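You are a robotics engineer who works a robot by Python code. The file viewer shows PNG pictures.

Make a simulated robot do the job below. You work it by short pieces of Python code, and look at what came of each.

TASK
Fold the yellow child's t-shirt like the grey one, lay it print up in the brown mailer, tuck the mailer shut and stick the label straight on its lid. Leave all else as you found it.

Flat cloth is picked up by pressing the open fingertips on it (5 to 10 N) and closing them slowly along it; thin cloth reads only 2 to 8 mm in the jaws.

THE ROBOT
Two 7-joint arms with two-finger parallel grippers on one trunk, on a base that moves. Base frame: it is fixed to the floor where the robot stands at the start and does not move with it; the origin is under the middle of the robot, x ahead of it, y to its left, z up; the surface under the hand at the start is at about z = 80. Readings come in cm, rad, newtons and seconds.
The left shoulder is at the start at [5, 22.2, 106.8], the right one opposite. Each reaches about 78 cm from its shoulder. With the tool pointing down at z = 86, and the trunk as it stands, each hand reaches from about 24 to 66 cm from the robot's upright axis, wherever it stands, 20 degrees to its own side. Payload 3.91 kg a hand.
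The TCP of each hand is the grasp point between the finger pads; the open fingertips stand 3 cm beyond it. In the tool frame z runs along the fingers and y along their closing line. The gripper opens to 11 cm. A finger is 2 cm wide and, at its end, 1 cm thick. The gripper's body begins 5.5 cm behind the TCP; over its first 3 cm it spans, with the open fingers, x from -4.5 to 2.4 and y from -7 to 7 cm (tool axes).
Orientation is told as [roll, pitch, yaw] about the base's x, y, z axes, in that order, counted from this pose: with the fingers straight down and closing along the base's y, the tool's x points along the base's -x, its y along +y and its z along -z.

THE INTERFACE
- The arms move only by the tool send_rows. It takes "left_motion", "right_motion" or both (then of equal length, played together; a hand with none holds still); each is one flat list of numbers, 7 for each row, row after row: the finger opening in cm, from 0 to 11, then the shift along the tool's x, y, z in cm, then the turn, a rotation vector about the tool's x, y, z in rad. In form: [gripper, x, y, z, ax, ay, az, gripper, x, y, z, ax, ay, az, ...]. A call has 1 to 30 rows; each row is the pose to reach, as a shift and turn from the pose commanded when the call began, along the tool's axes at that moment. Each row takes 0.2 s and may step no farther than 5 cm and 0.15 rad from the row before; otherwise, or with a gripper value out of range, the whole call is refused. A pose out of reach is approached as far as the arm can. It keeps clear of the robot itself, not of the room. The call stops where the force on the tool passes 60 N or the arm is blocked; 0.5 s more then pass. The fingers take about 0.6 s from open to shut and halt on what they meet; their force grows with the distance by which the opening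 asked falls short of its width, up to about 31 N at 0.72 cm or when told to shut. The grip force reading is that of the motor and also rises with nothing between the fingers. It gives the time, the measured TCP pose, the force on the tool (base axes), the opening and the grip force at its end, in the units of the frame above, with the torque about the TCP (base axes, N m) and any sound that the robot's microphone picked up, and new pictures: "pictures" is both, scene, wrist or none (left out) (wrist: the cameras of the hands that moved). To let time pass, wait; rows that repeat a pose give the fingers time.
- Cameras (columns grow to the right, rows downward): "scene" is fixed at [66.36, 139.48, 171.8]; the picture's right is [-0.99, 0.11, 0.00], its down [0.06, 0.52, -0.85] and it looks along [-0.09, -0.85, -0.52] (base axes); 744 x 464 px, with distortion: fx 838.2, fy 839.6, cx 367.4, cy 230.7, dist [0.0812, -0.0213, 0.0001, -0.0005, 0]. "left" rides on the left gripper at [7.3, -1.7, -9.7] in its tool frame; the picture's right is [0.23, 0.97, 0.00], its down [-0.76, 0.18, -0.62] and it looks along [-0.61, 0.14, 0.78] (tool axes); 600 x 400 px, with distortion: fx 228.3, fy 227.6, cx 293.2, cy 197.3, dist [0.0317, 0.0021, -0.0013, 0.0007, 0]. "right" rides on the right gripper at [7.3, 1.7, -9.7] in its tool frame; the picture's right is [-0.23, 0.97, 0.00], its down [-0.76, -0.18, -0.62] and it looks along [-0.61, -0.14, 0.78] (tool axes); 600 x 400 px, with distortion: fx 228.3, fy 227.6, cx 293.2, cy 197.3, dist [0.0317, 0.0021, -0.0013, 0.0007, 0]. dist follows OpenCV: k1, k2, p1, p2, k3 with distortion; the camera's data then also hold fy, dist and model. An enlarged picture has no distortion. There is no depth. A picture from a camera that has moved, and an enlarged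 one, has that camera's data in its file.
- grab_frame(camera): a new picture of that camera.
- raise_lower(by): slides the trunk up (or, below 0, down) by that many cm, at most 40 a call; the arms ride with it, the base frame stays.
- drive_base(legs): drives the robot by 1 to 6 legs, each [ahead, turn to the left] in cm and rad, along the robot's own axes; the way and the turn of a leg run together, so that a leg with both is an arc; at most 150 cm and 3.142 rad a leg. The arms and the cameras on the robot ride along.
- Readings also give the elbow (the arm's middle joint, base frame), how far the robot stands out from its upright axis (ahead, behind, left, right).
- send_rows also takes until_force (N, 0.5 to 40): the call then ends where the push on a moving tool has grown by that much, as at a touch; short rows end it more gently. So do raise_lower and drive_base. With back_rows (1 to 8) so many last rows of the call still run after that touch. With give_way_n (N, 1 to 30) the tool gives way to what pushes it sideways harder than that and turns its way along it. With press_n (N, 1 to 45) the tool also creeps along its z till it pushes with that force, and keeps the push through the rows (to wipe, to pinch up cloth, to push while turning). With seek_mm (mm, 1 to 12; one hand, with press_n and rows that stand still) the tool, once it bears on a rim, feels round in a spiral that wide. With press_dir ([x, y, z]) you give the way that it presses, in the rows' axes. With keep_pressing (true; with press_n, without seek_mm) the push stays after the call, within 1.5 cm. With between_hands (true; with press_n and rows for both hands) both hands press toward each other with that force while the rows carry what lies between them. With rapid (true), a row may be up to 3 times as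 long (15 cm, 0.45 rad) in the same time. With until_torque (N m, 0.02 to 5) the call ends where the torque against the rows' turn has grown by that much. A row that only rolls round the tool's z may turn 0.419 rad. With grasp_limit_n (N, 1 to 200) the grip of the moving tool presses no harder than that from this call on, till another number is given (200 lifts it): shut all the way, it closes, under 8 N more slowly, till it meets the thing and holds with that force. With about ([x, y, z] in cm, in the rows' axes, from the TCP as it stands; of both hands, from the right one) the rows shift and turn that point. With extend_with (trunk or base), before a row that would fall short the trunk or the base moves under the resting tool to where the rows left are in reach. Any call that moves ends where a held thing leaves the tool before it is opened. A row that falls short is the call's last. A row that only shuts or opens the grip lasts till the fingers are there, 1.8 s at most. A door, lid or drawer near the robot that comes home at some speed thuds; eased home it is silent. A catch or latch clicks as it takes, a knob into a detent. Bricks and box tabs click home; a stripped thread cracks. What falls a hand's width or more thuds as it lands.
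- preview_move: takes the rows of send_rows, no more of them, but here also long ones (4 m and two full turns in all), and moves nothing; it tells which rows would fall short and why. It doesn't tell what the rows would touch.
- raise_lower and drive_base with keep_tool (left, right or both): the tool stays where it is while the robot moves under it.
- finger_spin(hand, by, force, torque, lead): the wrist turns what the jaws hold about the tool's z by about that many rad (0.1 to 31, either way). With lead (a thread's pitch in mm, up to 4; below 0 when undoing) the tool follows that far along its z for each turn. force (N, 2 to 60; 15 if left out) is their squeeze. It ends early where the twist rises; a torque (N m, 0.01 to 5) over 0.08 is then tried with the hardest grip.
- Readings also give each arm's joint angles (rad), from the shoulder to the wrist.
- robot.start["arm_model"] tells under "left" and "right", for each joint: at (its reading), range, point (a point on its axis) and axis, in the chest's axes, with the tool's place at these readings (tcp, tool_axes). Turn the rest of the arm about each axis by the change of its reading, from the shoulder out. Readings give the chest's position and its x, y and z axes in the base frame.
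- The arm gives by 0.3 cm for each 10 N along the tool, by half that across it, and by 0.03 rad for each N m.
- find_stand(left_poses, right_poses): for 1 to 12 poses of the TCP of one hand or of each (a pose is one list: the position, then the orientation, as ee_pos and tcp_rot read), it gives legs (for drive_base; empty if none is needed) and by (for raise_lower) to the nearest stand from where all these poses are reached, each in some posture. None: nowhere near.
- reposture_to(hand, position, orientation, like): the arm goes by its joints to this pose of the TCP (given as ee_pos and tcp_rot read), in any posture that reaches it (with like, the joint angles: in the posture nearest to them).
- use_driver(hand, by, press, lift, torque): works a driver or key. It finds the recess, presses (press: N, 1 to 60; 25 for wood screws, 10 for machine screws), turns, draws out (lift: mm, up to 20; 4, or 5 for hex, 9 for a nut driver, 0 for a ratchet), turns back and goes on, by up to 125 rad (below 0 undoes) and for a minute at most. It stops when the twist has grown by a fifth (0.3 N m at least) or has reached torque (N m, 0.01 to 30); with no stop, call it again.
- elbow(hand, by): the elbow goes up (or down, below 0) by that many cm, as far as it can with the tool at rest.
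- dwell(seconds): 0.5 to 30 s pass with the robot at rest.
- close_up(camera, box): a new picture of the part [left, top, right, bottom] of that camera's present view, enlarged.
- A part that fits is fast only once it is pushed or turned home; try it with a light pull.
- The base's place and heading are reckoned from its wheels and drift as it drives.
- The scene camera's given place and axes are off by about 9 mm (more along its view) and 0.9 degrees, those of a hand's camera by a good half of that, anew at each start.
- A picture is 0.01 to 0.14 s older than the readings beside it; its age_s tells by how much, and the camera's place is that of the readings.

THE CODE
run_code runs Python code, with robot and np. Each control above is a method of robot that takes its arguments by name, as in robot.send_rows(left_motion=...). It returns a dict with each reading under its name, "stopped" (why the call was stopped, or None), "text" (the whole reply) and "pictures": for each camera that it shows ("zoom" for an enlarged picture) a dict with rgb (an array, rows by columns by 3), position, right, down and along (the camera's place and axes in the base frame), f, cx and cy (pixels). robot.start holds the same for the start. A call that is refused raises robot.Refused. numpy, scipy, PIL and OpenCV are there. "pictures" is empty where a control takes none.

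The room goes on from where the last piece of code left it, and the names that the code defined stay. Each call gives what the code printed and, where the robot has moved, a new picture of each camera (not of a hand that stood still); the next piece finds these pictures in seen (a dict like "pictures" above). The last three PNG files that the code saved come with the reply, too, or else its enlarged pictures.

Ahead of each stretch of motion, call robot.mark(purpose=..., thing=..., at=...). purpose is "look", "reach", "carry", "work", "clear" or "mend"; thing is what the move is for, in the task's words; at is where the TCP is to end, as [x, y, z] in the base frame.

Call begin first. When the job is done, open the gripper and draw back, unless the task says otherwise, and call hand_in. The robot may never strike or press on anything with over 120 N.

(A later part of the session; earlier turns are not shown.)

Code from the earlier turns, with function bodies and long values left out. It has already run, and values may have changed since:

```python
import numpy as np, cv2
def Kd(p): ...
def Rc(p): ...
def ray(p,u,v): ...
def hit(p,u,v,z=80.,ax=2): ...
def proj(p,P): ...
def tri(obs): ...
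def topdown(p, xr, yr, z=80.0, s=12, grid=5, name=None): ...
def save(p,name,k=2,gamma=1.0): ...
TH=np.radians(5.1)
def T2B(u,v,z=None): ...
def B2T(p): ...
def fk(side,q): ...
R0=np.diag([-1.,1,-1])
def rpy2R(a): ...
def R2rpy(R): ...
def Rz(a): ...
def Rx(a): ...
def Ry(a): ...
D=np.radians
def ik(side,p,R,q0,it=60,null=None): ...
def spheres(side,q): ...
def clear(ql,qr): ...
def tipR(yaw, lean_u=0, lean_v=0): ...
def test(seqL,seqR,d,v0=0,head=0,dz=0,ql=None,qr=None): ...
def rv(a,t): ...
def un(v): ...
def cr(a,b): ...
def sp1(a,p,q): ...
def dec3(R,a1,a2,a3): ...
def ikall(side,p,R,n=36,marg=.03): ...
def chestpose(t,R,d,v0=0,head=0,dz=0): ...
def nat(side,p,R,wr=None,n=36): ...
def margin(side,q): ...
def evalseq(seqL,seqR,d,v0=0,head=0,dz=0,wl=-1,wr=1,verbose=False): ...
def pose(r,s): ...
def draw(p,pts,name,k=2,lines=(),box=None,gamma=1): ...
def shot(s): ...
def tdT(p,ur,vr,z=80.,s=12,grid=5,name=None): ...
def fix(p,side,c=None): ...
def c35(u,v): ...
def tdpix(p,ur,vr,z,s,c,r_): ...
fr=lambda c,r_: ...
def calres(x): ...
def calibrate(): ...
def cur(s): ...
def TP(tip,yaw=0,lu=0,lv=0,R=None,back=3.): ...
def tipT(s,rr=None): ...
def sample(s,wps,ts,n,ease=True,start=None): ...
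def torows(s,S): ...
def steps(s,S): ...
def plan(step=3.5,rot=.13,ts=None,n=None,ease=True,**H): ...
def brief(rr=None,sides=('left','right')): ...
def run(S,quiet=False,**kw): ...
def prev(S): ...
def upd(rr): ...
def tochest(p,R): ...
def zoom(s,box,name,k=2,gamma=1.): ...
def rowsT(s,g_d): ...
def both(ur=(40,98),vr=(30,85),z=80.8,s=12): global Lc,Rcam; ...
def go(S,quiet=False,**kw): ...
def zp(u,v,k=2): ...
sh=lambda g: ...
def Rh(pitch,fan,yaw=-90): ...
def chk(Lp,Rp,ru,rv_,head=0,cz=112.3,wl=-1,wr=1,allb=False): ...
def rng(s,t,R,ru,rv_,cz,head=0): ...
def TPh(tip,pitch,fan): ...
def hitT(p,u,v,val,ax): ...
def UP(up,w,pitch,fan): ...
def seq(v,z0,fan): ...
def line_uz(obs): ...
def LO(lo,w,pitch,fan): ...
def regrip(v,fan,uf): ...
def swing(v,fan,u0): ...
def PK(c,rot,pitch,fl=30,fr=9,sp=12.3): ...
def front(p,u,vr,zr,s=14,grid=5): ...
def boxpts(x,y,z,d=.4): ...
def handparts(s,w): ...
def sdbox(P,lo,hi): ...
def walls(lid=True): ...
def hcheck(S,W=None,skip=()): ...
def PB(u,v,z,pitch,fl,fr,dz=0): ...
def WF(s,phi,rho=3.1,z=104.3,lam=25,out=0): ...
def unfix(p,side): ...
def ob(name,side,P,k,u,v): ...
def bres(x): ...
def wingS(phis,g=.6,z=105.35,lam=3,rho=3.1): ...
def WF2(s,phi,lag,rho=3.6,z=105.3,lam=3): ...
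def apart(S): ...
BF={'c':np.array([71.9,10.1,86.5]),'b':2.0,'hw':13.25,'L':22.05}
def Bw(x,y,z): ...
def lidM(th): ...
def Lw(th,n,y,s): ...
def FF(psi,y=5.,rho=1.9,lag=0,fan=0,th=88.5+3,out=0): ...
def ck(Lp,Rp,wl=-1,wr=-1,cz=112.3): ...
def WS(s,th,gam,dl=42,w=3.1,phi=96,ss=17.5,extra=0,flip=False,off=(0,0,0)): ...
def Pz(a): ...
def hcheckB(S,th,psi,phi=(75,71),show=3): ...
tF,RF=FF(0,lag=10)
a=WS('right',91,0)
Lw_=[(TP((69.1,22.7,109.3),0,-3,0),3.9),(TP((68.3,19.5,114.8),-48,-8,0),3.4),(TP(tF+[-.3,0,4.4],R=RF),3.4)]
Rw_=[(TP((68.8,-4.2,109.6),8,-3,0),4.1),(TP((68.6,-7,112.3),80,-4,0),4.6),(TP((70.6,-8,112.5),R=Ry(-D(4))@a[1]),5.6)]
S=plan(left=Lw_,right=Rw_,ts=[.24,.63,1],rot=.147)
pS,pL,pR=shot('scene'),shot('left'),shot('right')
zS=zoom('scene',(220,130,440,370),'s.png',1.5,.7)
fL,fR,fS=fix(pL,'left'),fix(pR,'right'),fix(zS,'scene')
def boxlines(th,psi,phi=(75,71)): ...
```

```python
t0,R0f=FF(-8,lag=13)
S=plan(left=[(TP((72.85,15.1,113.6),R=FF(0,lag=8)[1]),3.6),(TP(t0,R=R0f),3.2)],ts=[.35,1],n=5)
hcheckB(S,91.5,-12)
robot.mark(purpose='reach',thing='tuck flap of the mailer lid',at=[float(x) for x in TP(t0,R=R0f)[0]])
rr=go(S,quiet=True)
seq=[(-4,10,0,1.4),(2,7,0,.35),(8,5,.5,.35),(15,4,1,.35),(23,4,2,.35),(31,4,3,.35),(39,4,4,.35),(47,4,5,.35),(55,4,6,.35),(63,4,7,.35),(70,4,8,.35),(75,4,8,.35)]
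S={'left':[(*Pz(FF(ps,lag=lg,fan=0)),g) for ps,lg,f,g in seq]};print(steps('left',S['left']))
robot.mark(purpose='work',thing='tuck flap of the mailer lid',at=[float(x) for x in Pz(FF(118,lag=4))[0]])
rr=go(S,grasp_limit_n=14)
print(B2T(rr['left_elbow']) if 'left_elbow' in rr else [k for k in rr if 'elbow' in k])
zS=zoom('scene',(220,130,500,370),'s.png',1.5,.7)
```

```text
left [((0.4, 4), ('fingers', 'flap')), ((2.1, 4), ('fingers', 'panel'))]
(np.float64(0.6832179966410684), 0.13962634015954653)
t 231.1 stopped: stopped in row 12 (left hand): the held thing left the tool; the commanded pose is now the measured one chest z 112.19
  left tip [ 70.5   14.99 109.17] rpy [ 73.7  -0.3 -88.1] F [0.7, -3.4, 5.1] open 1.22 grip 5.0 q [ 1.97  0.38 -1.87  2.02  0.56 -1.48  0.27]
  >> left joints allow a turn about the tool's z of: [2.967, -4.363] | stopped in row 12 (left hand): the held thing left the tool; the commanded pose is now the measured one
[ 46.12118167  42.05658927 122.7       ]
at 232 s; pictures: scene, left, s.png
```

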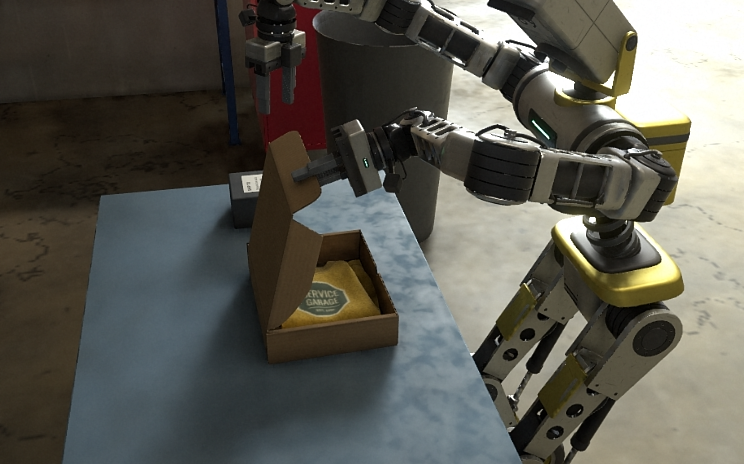

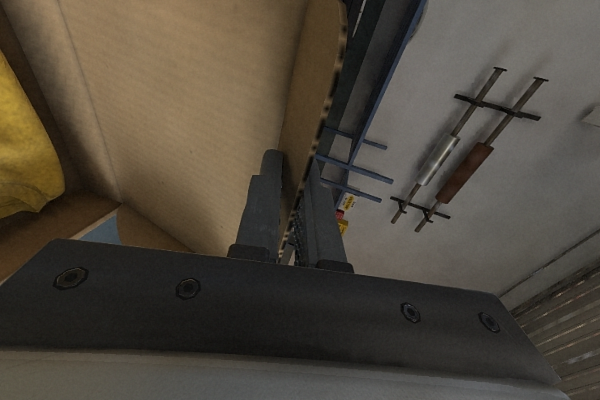

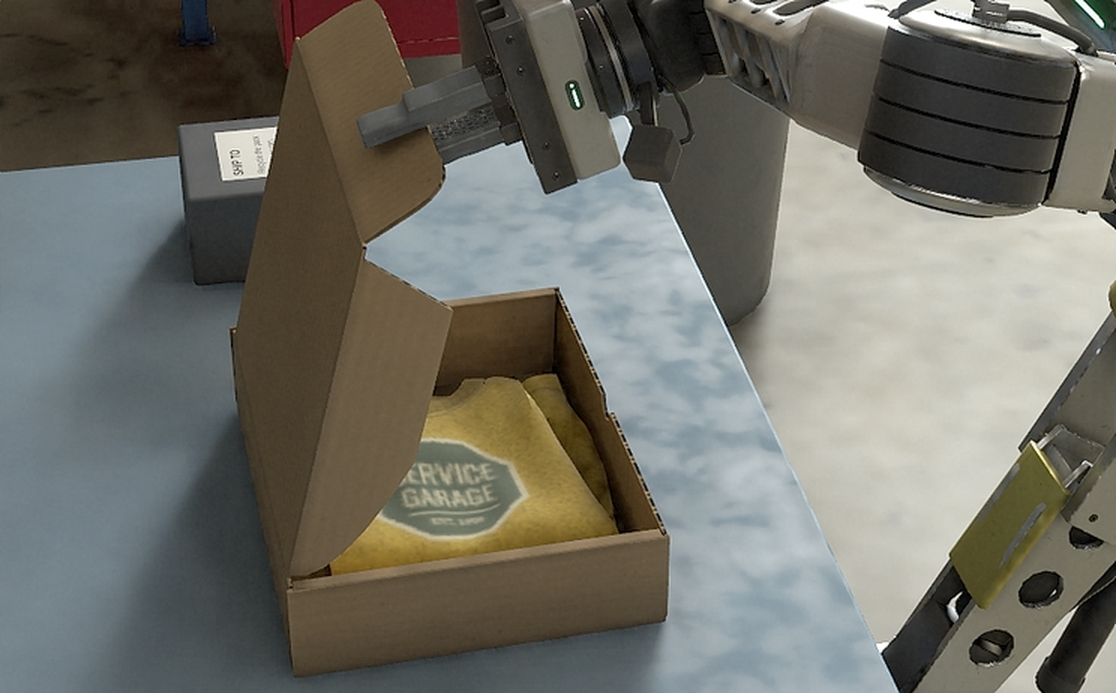

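```python
pS,pL,pR=shot('scene'),shot('left'),shot('right')
fS=fix(zS,'scene');fR=fix(pR,'right');fL=fix(pL,'left')
for nm,px in(('FL',(669,535)),('FR',(557,288)),('BL',(289,589)),('BR',(231,329))): print(nm,hitT(fS,*zp(*px,1.5),86.45,2).round(2))
print('crease L',hitT(fS,*zp(364,245,1.5),23.0,1).round(2),'flap tip',hitT(fS,*zp(444,166,1.5),20.5,1).round(2))
zR=zoom('right',(200,80,400,250),'r.png',1.5,.8)
print(rr['text'])
```

```text
FL [54.82 24.05 86.45]
FR [55.71 -5.14 86.45]
BL [76.76 24.79 86.45]
BR [77.76 -4.15 86.45]
crease L [ 71.41  23.   106.82] flap tip [ 66.69  20.5  109.74]
t: 231.1
left_ee_pos: [66.03, 20.85, 110.01]
left_tcp_rot: [1.286, -0.005, -1.449]
left_contact_force: [0.7, -3.4, 5.1]
left_wrist_torque: [0.05, 0.92, 0.57]
left_opening: 1.22
left_grasp_force: 5.0
left_joint angles: [1.97, 0.384, -1.869, 2.018, 0.555, -1.48, 0.267]
left_elbow: [42.2, 45.99, 122.7]
right_ee_pos: [70.84, -1.68, 115.48]
right_tcp_rot: [-0.04, 0.04, 2.423]
right_contact_force: [-1.1, -0.5, 2.1]
right_wrist_torque: [0.25, -0.11, -0.05]
right_opening: 5.6
right_grasp_force: 0.0
right_joint angles: [2.066, 0.405, -1.717, 0.967, 1.887, -1.824, -1.749]
right_elbow: [47.4, -17.5, 125.3]
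left joints allow a turn about the tool's z of: [2.967, -4.363]
trunk travel left (down, up): [-36.4, 11.9]
robot x, y, heading: [14.4, 11.16, 0.102]
stands out: [60.0, 29.0, 38.0, 39.0]
chest position: [14.36, 11.35, 112.19]
chest axes: [[0.9947, 0.1028, 0.0], [-0.1028, 0.9947, 0.0], [0.0, 0.0, 1.0]]
stopped in row 12 (left hand): the held thing left the tool; the commanded pose is now the measured one
at 232 s; pictures: r.png
```

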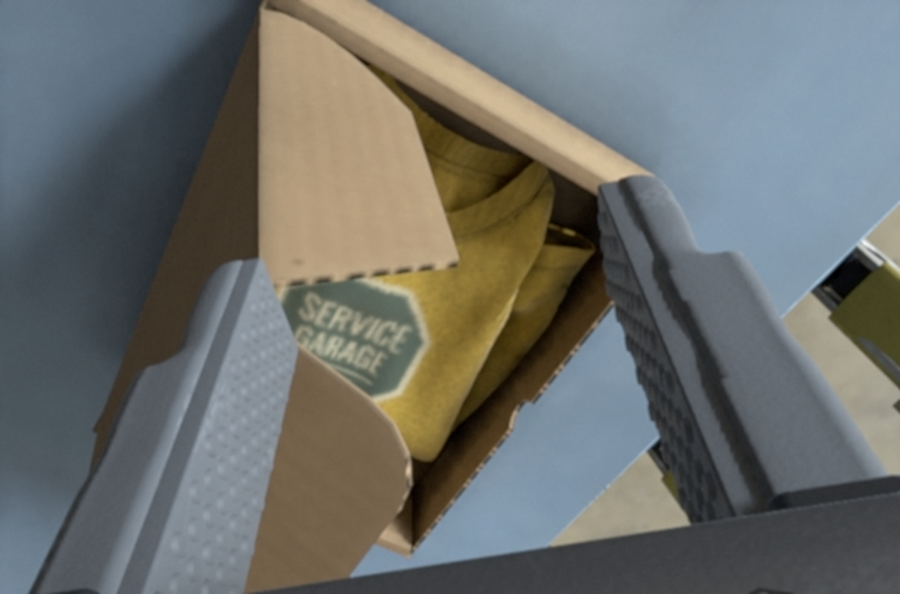

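```python
BF['c']=np.array([77.75,10.4,86.5]);BF['b']=2.0
Rw_=[(TP((63,-8.5,108),120,-4,-4),4.6),(TP((56.3,-2.5,95),97,-2,-12),3.4),(TP((55.65,1,88.5),92,0,-15),3.0),(TP((55.65,2,84.3),92,0,-15),2.8)]
S=plan(right=Rw_,ts=[.28,.62,.82,1],step=3.2)
hcheckB(S,74.6,43)
pl,Rl=cur('left');print(apart({'left':[(pl,Rl,1.2)]*len(S['right']),'right':S['right']}))
robot.mark(purpose='mend',thing='front wall of the mailer',at=[float(x) for x in Rw_[-1][0][0]])
rr=go(S)
zS=zoom('scene',(220,130,500,370),'s.png',1.5,.7)
```

```text
right [((1.1, 20), ('fingers', 'front'))]
[13.4, 13.2, 13.0, 12.8, 12.7, 12.6, 12.6, 12.4, 11.9, 11.2, 10.4, 9.7, 9.3, 9.0, 8.8, 8.7, 8.9, 9.2, 9.4, 9.5, 9.6]
t 236.6 stopped: None chest z 112.17
  right tip [55.73  2.02 84.32] rpy [ -0.4 -15.1  91.8] F [-0.8, -1.1, 2.1] open 2.78 grip 0.2 q [ 1.67  0.69 -1.92  1.92  1.64 -1.03 -0.4 ]
  >> right joints allow a turn about the tool's z of: [3.665, -2.618]
at 237 s; pictures: scene, right, s.png
```

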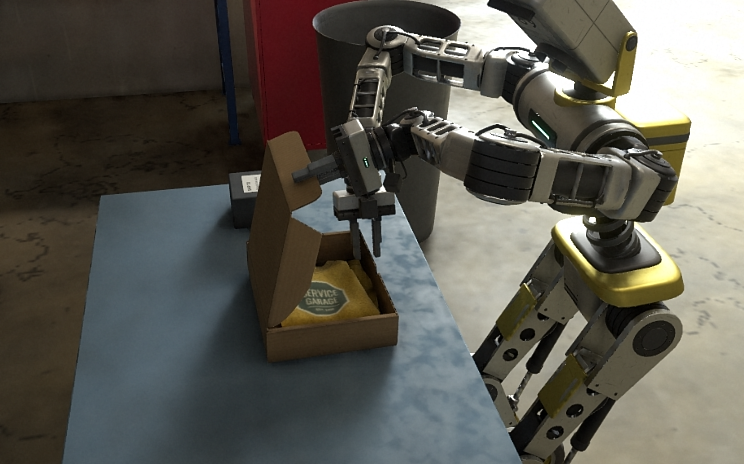

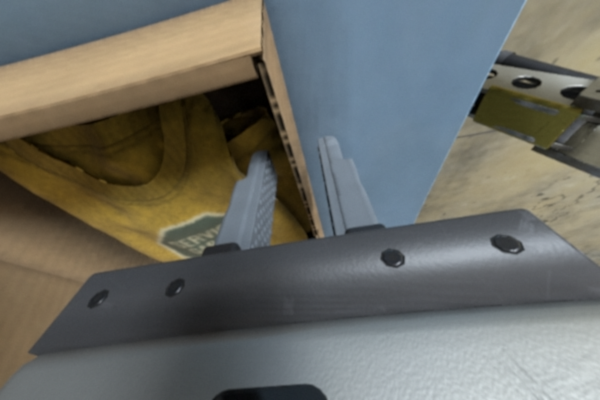

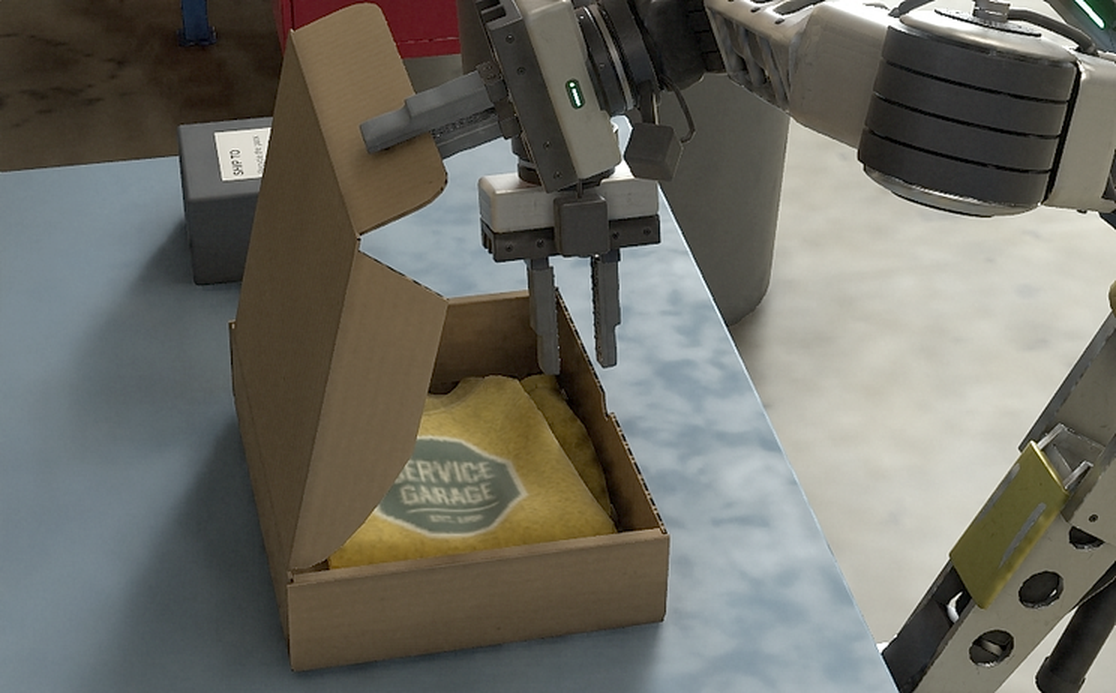

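```python
brief()
Cf=np.array([72.3,15.0,108.5])
def FC(p,rho=1.9,out=0,fan=0,dv=0):
    M=Rz(D(2))@Ry(-D(p));R=M@Rx(-D(fan))@Rz(D(-90))@R0;return TP(Cf+M@np.array([0,dv,rho+out]),R=R)
ps=[74,74,76,80,85,91,97,103,109,115,120,123,124]
uu=[55.65,55.65,55.3,54.7,53.9,53.1,52.3,51.6,51.1,50.8,50.65,50.6,50.6]
S={'left':[(*FC(p),.35) for p in ps],'right':[(*TP((u,2,84.3),92,0,-15),g) for u,g in zip(uu,[1.5]+[.4]*12)]}
print(apart(S));g=prev(S)
for p in(100,124):
    t,R=FC(p);M=Rz(-TH);Q=nat('left',*tochest(t,R),-1,72)
    print(p,[(q.round(1).tolist(),(fk('left',q)[2][3]).round(0).tolist()) for q in Q[::6]])
```

```text
t 236.6 stopped: None chest z 112.17
  left tip [ 70.47  15.   109.16] rpy [ 73.3  -0.2 -88. ] F [0.1, -4.0, 3.9] open 0.45 grip 6.6 q [ 1.97  0.38 -1.86  2.02  0.56 -1.48  0.26]
  right tip [55.73  2.02 84.32] rpy [ -0.4 -15.1  91.8] F [-0.8, -1.1, 2.1] open 2.78 grip 0.2 q [ 1.67  0.69 -1.92  1.92  1.64 -1.03 -0.4 ]
  >> right joints allow a turn about the tool's z of: [3.665, -2.618]
[9.5, 9.5, 9.4, 9.1, 8.8, 8.0, 7.3, 7.2, 6.7, 6.3, 6.3, 6.3, 6.3]
13 rows: every row is in reach
100 [([1.9, 0.2, -2.2, 2.0, -0.0, -1.7, 0.6], [33.0, 28.0, 8.0]), ([2.2, -0.1, -2.5, 2.0, 0.3, -1.7, 1.0], [30.0, 19.0, 16.0]), ([0.6, 0.2, -0.9, 2.0, -0.8, -1.2, -0.6], [23.0, 26.0, -24.0]), ([1.0, 0.4, -1.3, 2.0, -0.6, -1.5, -0.3], [29.0, 31.0, -15.0]), ([1.5, 0.4, -1.7, 2.0, -0.3, -1.7, 0.1], [33.0, 32.0, -3.0])]
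124 [([1.6, 0.2, -2.2, 1.7, -0.6, -1.9, 0.5], [34.0, 27.0, -0.0]), ([0.5, 0.1, -0.8, 1.7, -1.6, -0.8, 0.0], [20.0, 25.0, -26.0]), ([0.8, 0.3, -1.2, 1.7, -1.3, -1.2, 0.1], [26.0, 30.0, -19.0]), ([1.2, 0.4, -1.7, 1.7, -1.0, -1.6, 0.2], [32.0, 31.0, -10.0])]
at 237 s; pictures: scene
```

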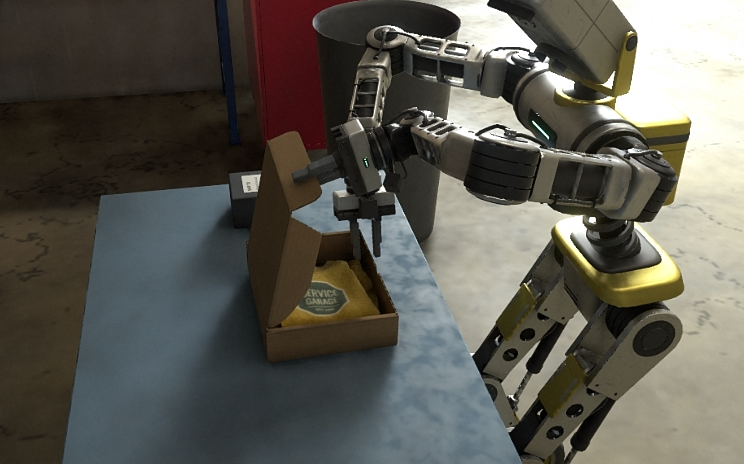

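```python
robot.mark(purpose='work',thing='tuck flap of the mailer lid',at=[float(x) for x in FC(124)[0]])
rr=go(S,grasp_limit_n=16)
print(B2T(rr['left_elbow']))
zS=zoom('scene',(220,130,500,370),'s.png',1.5,.7)
```

```text
t 237.8 stopped: stopped in row 2 (left hand): the held thing left the tool; the commanded pose is now the measured one chest z 112.17
  left tip [ 70.53  14.9  109.05] rpy [ 74.1  -0.1 -88.1] F [0.3, -4.8, 3.9] open 0.42 grip 5.1 q [ 1.97  0.38 -1.87  2.02  0.54 -1.48  0.27]
  right tip [55.57  2.02 84.25] rpy [ -0.8 -15.1  92.4] F [0.4, -0.6, 1.9] open 0.77 grip 0.0 q [ 1.67  0.69 -1.92  1.94  1.63 -1.03 -0.4 ]
  >> left joints allow a turn about the tool's z of: [2.967, -4.363] | right joints allow a turn about the tool's z of: [3.665, -2.618] | stopped in row 2 (left hand): the held thing left the tool; the commanded pose is now the measured one
[ 46.3123894   41.94916672 122.6       ]
at 238 s; pictures: scene, right, s.png
```

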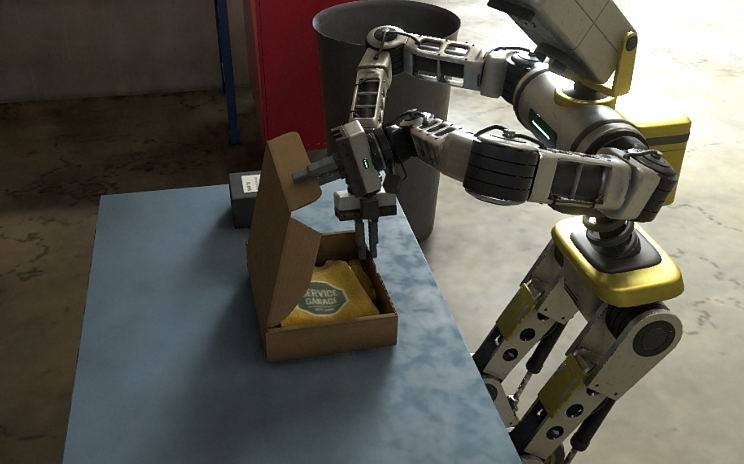

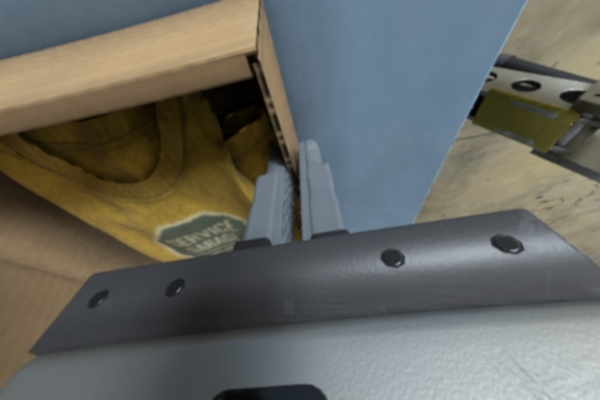

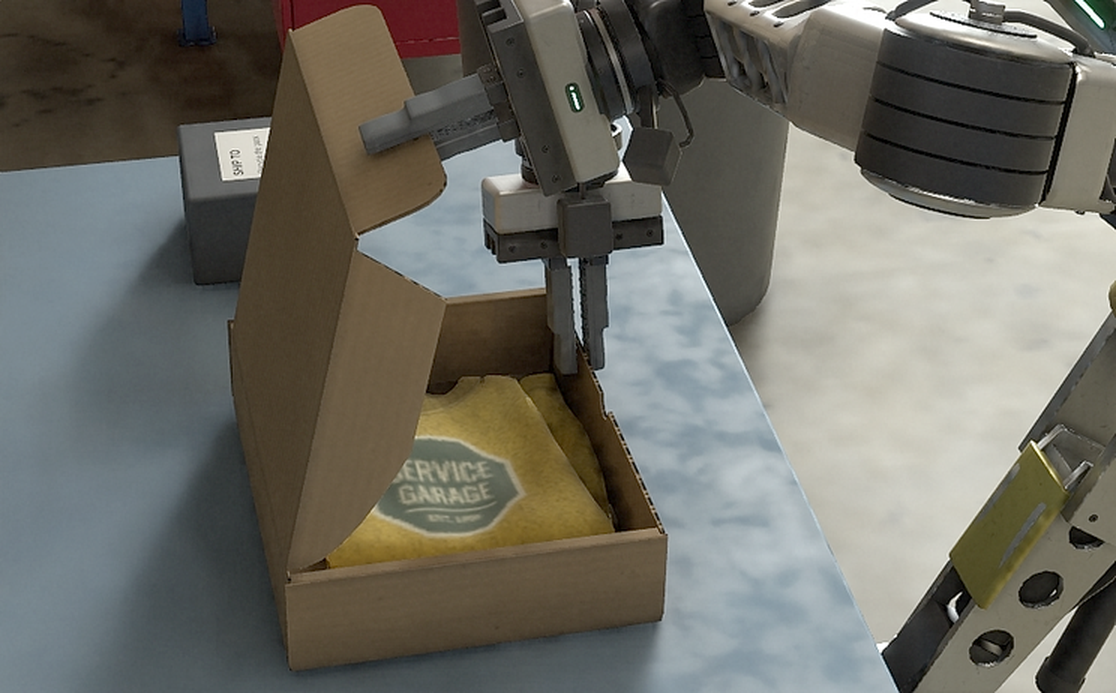

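```python
S={'left':[(*FC(p),0.) for p in ps[1:]],'right':[(*TP((u,2,84.3),92,0,-15),.4) for u in uu[1:]]}
rr=go(S,grasp_limit_n=16)
print(B2T(rr['left_elbow']))
zS=zoom('scene',(220,130,500,370),'s.png',1.5,.7)
```

```text
t 241.6 stopped: None chest z 112.03
  left tip [ 70.7   14.93 107.39] rpy [123.6   0.1 -88.2] F [-1.3, -6.0, 2.7] open 0.26 grip 15.9 q [ 1.59  0.24 -2.17  1.75 -0.61 -1.87  0.52]
  right tip [50.62  2.01 84.32] rpy [ -0.8 -15.   92.4] F [0.8, -0.5, 1.0] open 0.58 grip 0.7 q [ 1.68  0.74 -1.93  2.14  1.53 -1.02 -0.22]
  >> left joints allow a turn about the tool's z of: [3.84, -2.793] | right joints allow a turn about the tool's z of: [3.142, -2.793]
[ 49.27930545  38.0700677  111.4       ]
at 242 s; pictures: scene, right, left, s.png
```

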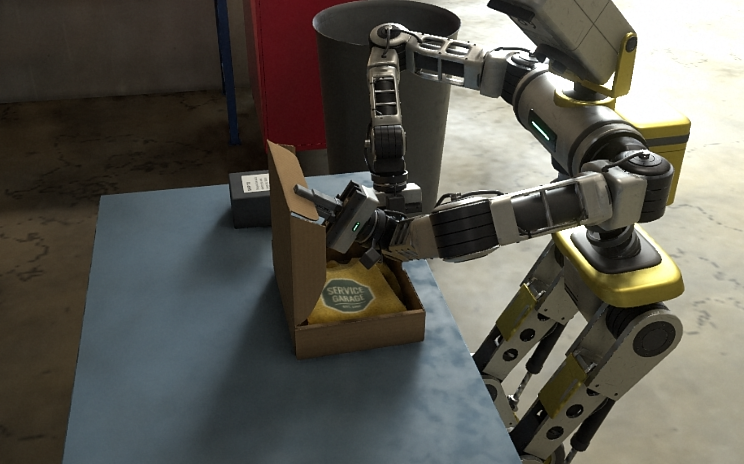

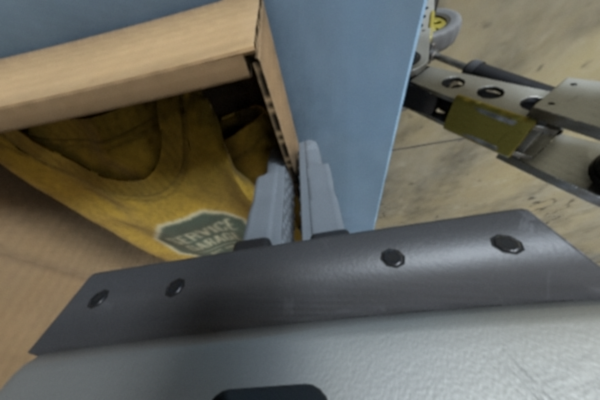

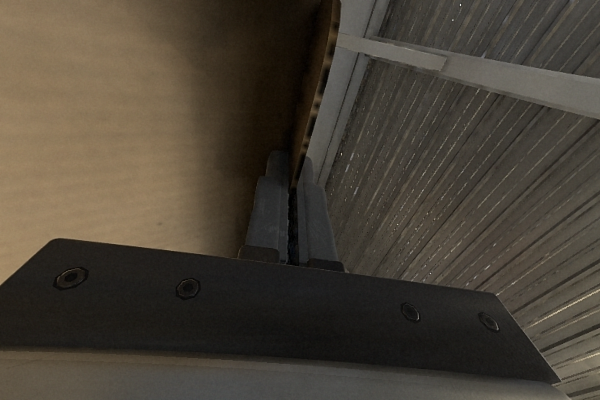

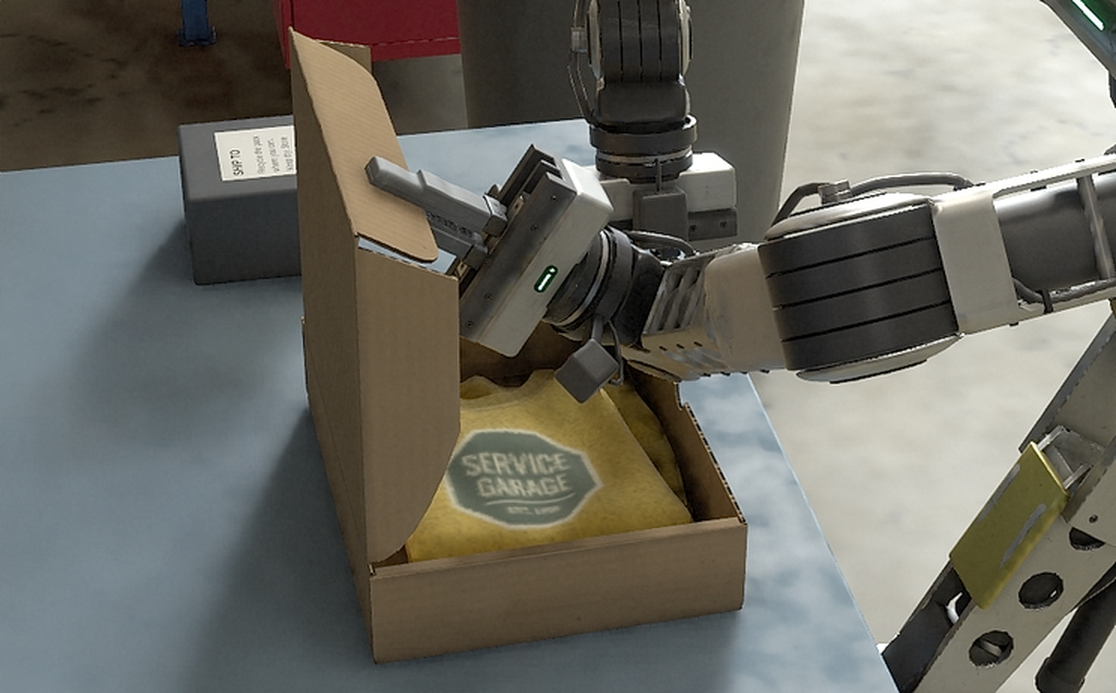

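```python
fS=fix(zS,'scene')
for nm,px in(('FL',(746,521)),('BL',(371,577))): print(nm,hitT(fS,*zp(*px,1.5),86.45,2).round(2))
BF['c']=np.array([72.75,10.35,86.5]);BF['b']=2.0
draw(fS,[],'s.png',1.5,boxlines(89,122),gamma=.7)
aL=WS('left',90,0,off=(0,0,7.6),extra=1.6);aR=WS('right',90,0,off=(0,0,7.6),extra=1.6)
Lw_=[(FC(100),0.),(FC(76),0.),(FC(64,out=.8),2.2),(FC(58,out=4.6),2.8),(TP((68.3,21.5,113.8),R=Ry(-D(25))@Rz(D(-112))@R0),4.5),(Pz(aL),aL[2])]
Rw_=[(TP((50.6,2,84.3),92,0,-15),.4),(TP((50.6,2,84.3),92,0,-15),.4),(TP((50.7,1.3,87),92,0,-15),2),(TP((53,-3,96),98,-3,-13),3),(TP((65.5,-8.5,110.5),120,-5,-4),4.6),(Pz(aR),aR[2])]
S=plan(left=Lw_,right=Rw_,ts=[.16,.3,.4,.53,.78,1],rot=.145,step=4.2)
print(len(S['left']),min(apart(S)));hcheckB({k:v[int(len(v)*.36):] for k,v in S.items()},90,61);g=prev(S)
```

```text
FL [50.12 23.6  86.45]
BL [72.14 24.6  86.45]
28 6.3
left [((-0.1, 0), ('fingers', 'flap')), ((2.5, 0), ('fingers', 'panel'))]
right [((0.4, 0), ('fingers', 'front')), ((1.0, 17), ('fingers', 'flap'))]
28 rows: every row is in reach
at 242 s; pictures: scene, s.png
```

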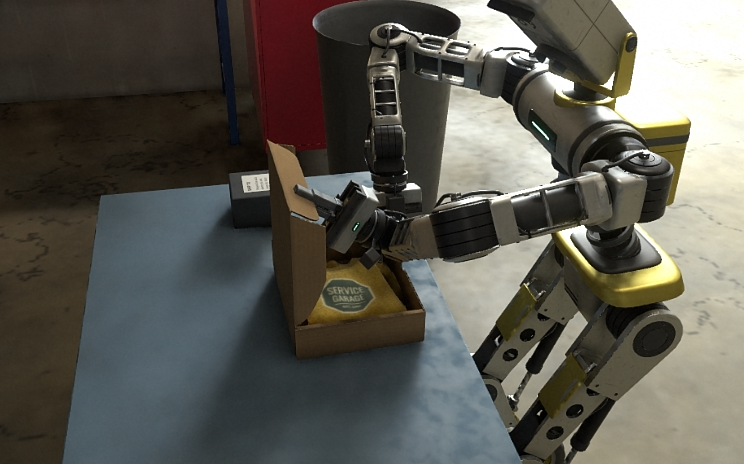

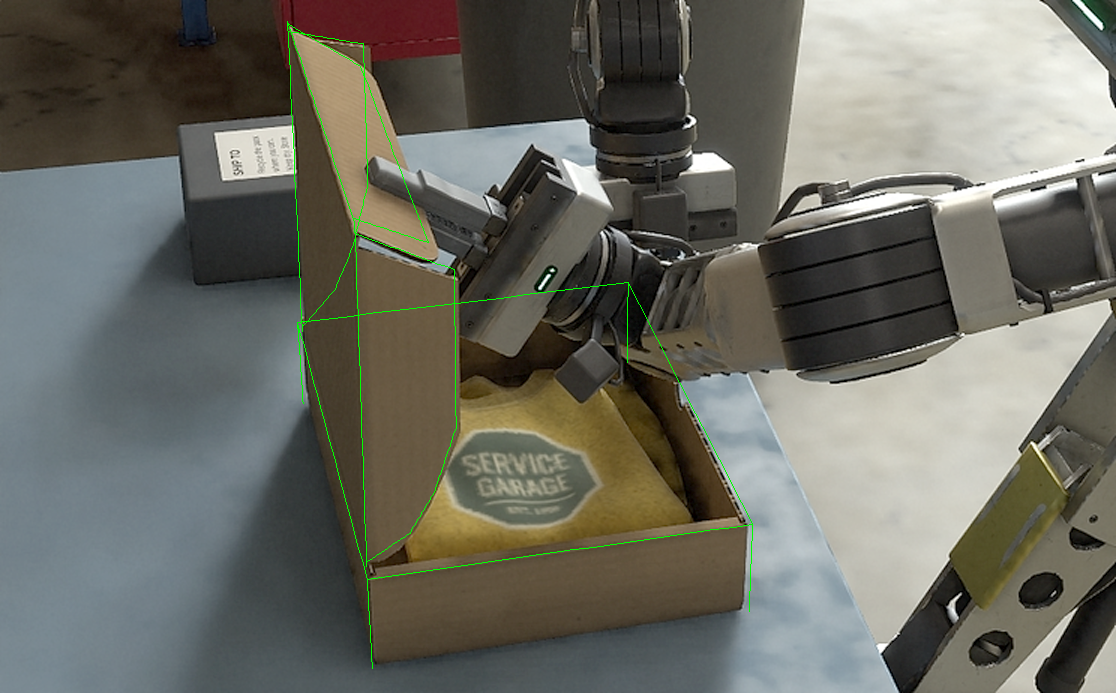

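```python
robot.mark(purpose='reach',thing='mailer lid and its side wings',at=[float(x) for x in Pz(aL)[0]])
rr=go(S)
pS,pL,pR=shot('scene'),shot('left'),shot('right')
zS=zoom('scene',(220,130,440,370),'s.png',1.5,.7);zL=zoom('left',(170,50,430,260),'l.png',1.5,.7);zR=zoom('right',(170,50,430,260),'r.png',1.5,.8)
fL,fR,fS=fix(zL,'left'),fix(zR,'right'),fix(zS,'scene')
draw(fL,[],'l.png',1.5,boxlines(90,61),gamma=.7);draw(fR,[],'r.png',1.5,boxlines(90,61),gamma=.8);draw(fS,[],'s.png',1.5,boxlines(90,61),gamma=.7)
```

```text
t 247.7 stopped: None chest z 112.17
  left tip [ 71.39  22.61 111.63] rpy [   0.3    0.4 -129.8] F [1.3, 0.1, 0.0] open 5.79 grip 0.0 q [ 1.92  0.16 -1.42  0.7   1.64 -1.96 -1.69]
  right tip [ 72.4   -2.03 111.47] rpy [  0.3  -0.1 133.6] F [-0.2, -1.8, 1.1] open 5.95 grip 0.0 q [ 2.    0.13 -1.69  0.62  1.87 -1.88 -1.82]
  >> left joints allow a turn about the tool's z of: [1.222, -4.712] | right joints allow a turn about the tool's z of: [4.887, -1.222]
at 248 s; pictures: scene, right, left, l.png, r.png, s.png
```

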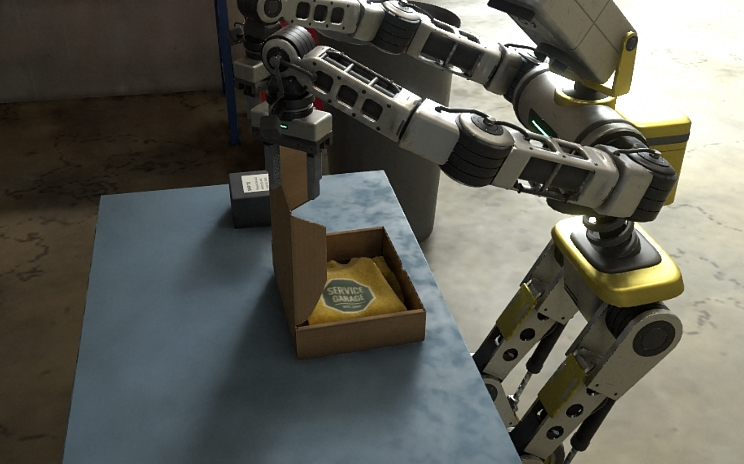

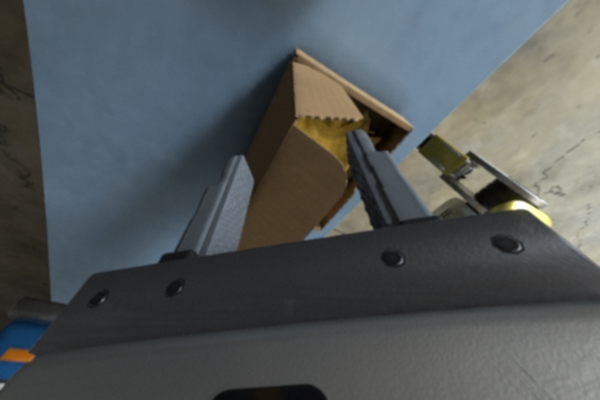

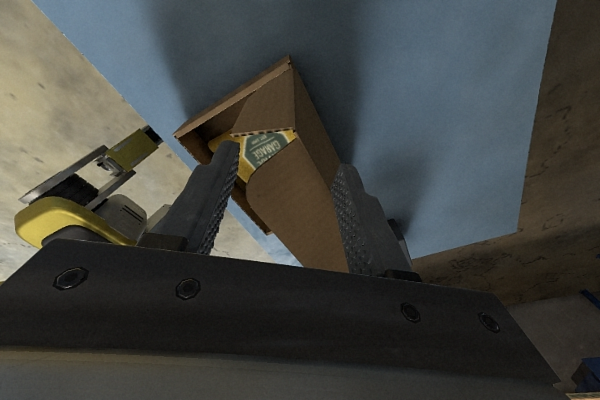

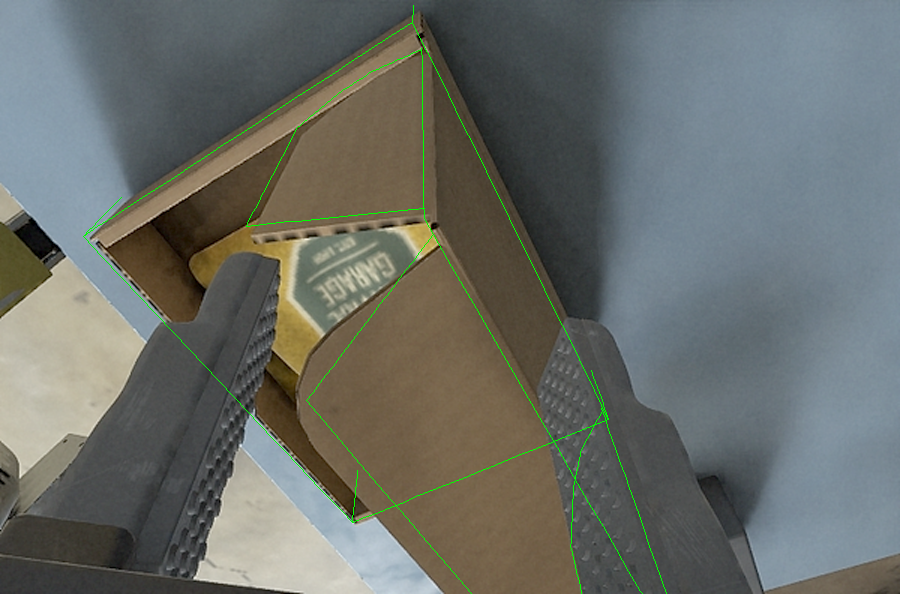

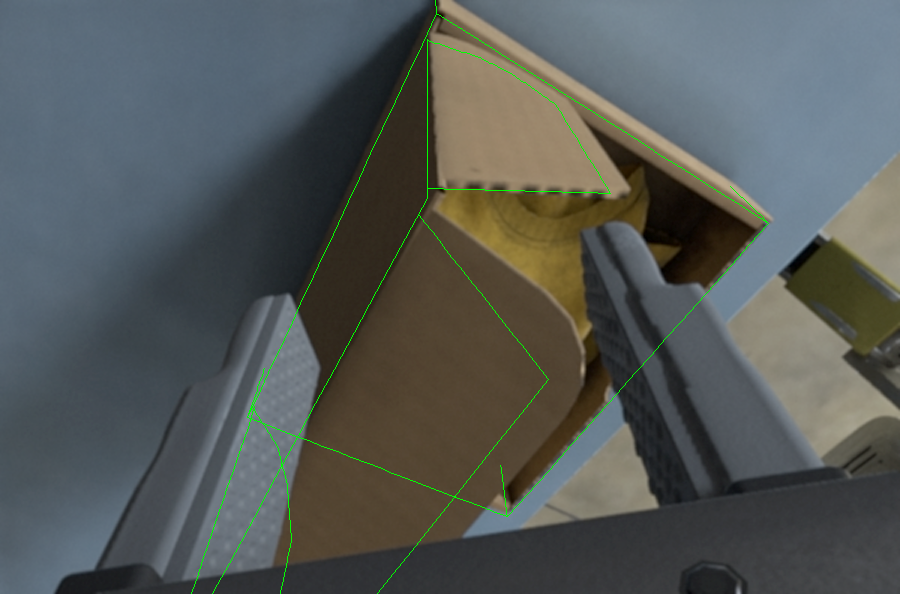

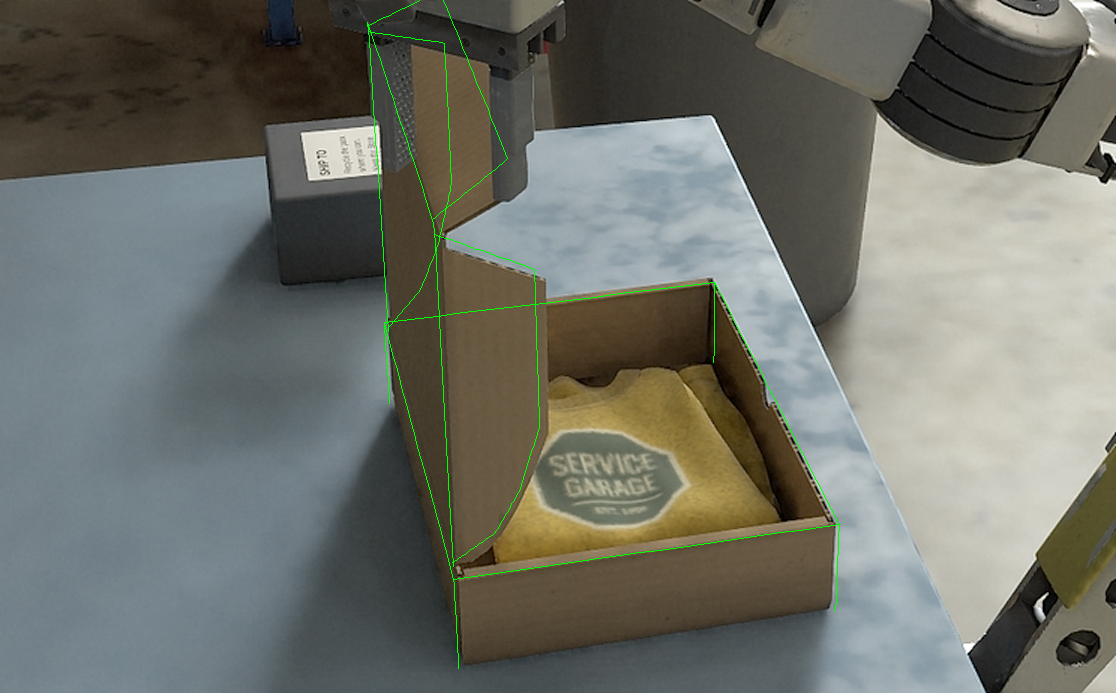

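```python
z=lambda f,u,v:(f,*zp(u,v,1.5))
for nm,o in {'FL':[z(fL,99,243),z(fR,508,515),z(fS,833,522)],'FR':[z(fL,356,521),z(fR,771,222),z(fS,712,279)],'BL':[z(fL,422,24),z(fS,458,578)],
 'wLc':[z(fL,432,224),z(fS,446,250)],'wLo':[z(fL,254,240),z(fS,545,280)],'fLc':[z(fL,440,243),z(fS,442,237)]}.items():
    X,e=tri(o);print(nm,B2T(X).round(2),np.round(e,2))
for nm,f,px,zz in(('FL',fL,(99,243),86.45),('FR',fR,(771,222),86.45),('BL',fL,(422,24),86.45),('BR',fR,(438,13),86.45),('wLc',fL,(432,224),107.7),('wLo',fL,(254,240),105.7),('wRc',fR,(440,188),107.7),('wRo',fR,(628,194),105.7),('fLc',fL,(440,243),108.5),('fRc',fR,(432,210),108.5)):
    print(nm,hitT(f,*zp(*px,1.5),zz,2).round(2))
```

```text
FL [50.15 23.49 86.52] [0.33 0.29 0.18]
FR [51.05 -4.99 86.61] [0.24 0.16 0.09]
BL [72.44 24.48 86.29] [0.34 0.34]
wLc [ 71.8   22.5  106.23] [0.2 0.2]
wLo [ 66.63  23.96 104.66] [0.04 0.04]
fLc [ 71.9   22.16 106.85] [0.15 0.15]
FL [50.34 23.23 86.45]
FR [50.75 -4.98 86.45]
BL [72.79 24.49 86.45]
BR [73.31 -4.12 86.45]
wLc [ 72.25  23.06 107.7 ]
wLo [ 67.13  24.24 105.7 ]
wRc [ 72.89  -3.   107.7 ]
wRo [ 67.86  -4.93 105.7 ]
fLc [ 72.35  22.84 108.5 ]
fRc [ 72.94  -2.68 108.5 ]
at 248 s; pictures: none, as the robot has not moved
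```

```python
BF['c']=np.array([72.8,10.1,86.5]);BF['b']=1.8;BF['hw']=13.1
gam=lambda th:float(np.interp(th,[15,22,40,60,75,89],[60,58,42,18,5,0]))
def WP(s,th,**k):
    a=WS(s,th,gam(th),phi=k.pop('phi',99),**k);return (Pz(a),a[2])
H={s:[WP(s,88.8,off=(.1,2.1,4.6),extra=1.5),WP(s,88.8,off=(.1,2.1,.4),extra=1.3),WP(s,88.8,off=(0,.2,0),extra=.3)] for s in('left','right')}
S=plan(ts=[.33,.68,1],n=8,**H);hcheckB(S,88.8,65)
robot.mark(purpose='reach',thing='mailer lid and its side wings',at=[float(x) for x in WP('left',88.8)[0][0]])
rr=go(S,quiet=True)
ths=[87.5,85,81,76.5,72,67.5,63,59,56]
S={s:[(*WP(s,t)[0],WP(s,t)[1]) for t in ths] for s in('left','right')};print([steps(s,S[s]) for s in S]);hcheckB(S,ths,65,(99,99))
robot.mark(purpose='work',thing='mailer lid and its side wings',at=[float(x) for x in WP('left',22)[0][0]])
rr=go(S)
zS=zoom('scene',(220,130,500,370),'s.png',1.5,.7);zL=zoom('left',(130,0,430,260),'l.png',1.5,.7);zR=zoom('right',(170,0,470,260),'r.png',1.5,.8)
fL,fR,fS=fix(zL,'left'),fix(zR,'right'),fix(zS,'scene');bl=boxlines(56,65,(99,99))
draw(fL,[],'l.png',1.5,bl,gamma=.7);draw(fR,[],'r.png',1.5,bl,gamma=.8);draw(fS,[],'s.png',1.5,bl,gamma=.7)
```

```text
left [((-0.1, 6), ('fingers', 'lwing')), ((0.0, 7), ('fingers', 'panel')), ((0.1, 7), ('fingers', 'flap')), ((1.7, 6), ('body', 'flap'))]
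right [((-0.1, 7), ('fingers', 'rwing')), ((0.0, 7), ('fingers', 'panel')), ((0.1, 7), ('fingers', 'flap')), ((1.7, 6), ('body', 'flap'))]
[(np.float64(1.5532489340760958), 0.06329960223974852), (np.float64(1.553248934076092), 0.06329960223974851)]
left [((-0.1, 0), ('fingers', 'lwing')), ((-0.1, 0), ('fingers', 'panel')), ((0.0, 0), ('fingers', 'flap')), ((1.7, 0), ('body', 'flap'))]
right [((-0.1, 0), ('fingers', 'panel')), ((-0.1, 0), ('fingers', 'rwing')), ((0.0, 0), ('fingers', 'flap')), ((1.7, 0), ('body', 'flap'))]
t 252.3 stopped: None chest z 112.12
  left tip [ 62.09  21.75 100.23] rpy [  24.3    1.4 -134.7] F [1.0, 0.9, 1.9] open 4.32 grip 0.6 q [ 1.6   0.79 -1.32  1.94  1.51 -1.42 -1.22]
  right tip [ 62.81  -2.12 100.21] rpy [-25.    1.5 138.5] F [2.1, -1.6, 2.3] open 4.26 grip 2.7 q [ 1.9   0.86 -1.7   1.93  1.68 -1.19 -1.33]
  >> left joints allow a turn about the tool's z of: [1.745, -4.189] | right joints allow a turn about the tool's z of: [4.363, -1.571]
at 252 s; pictures: scene, right, left, l.png, r.png, s.png
```

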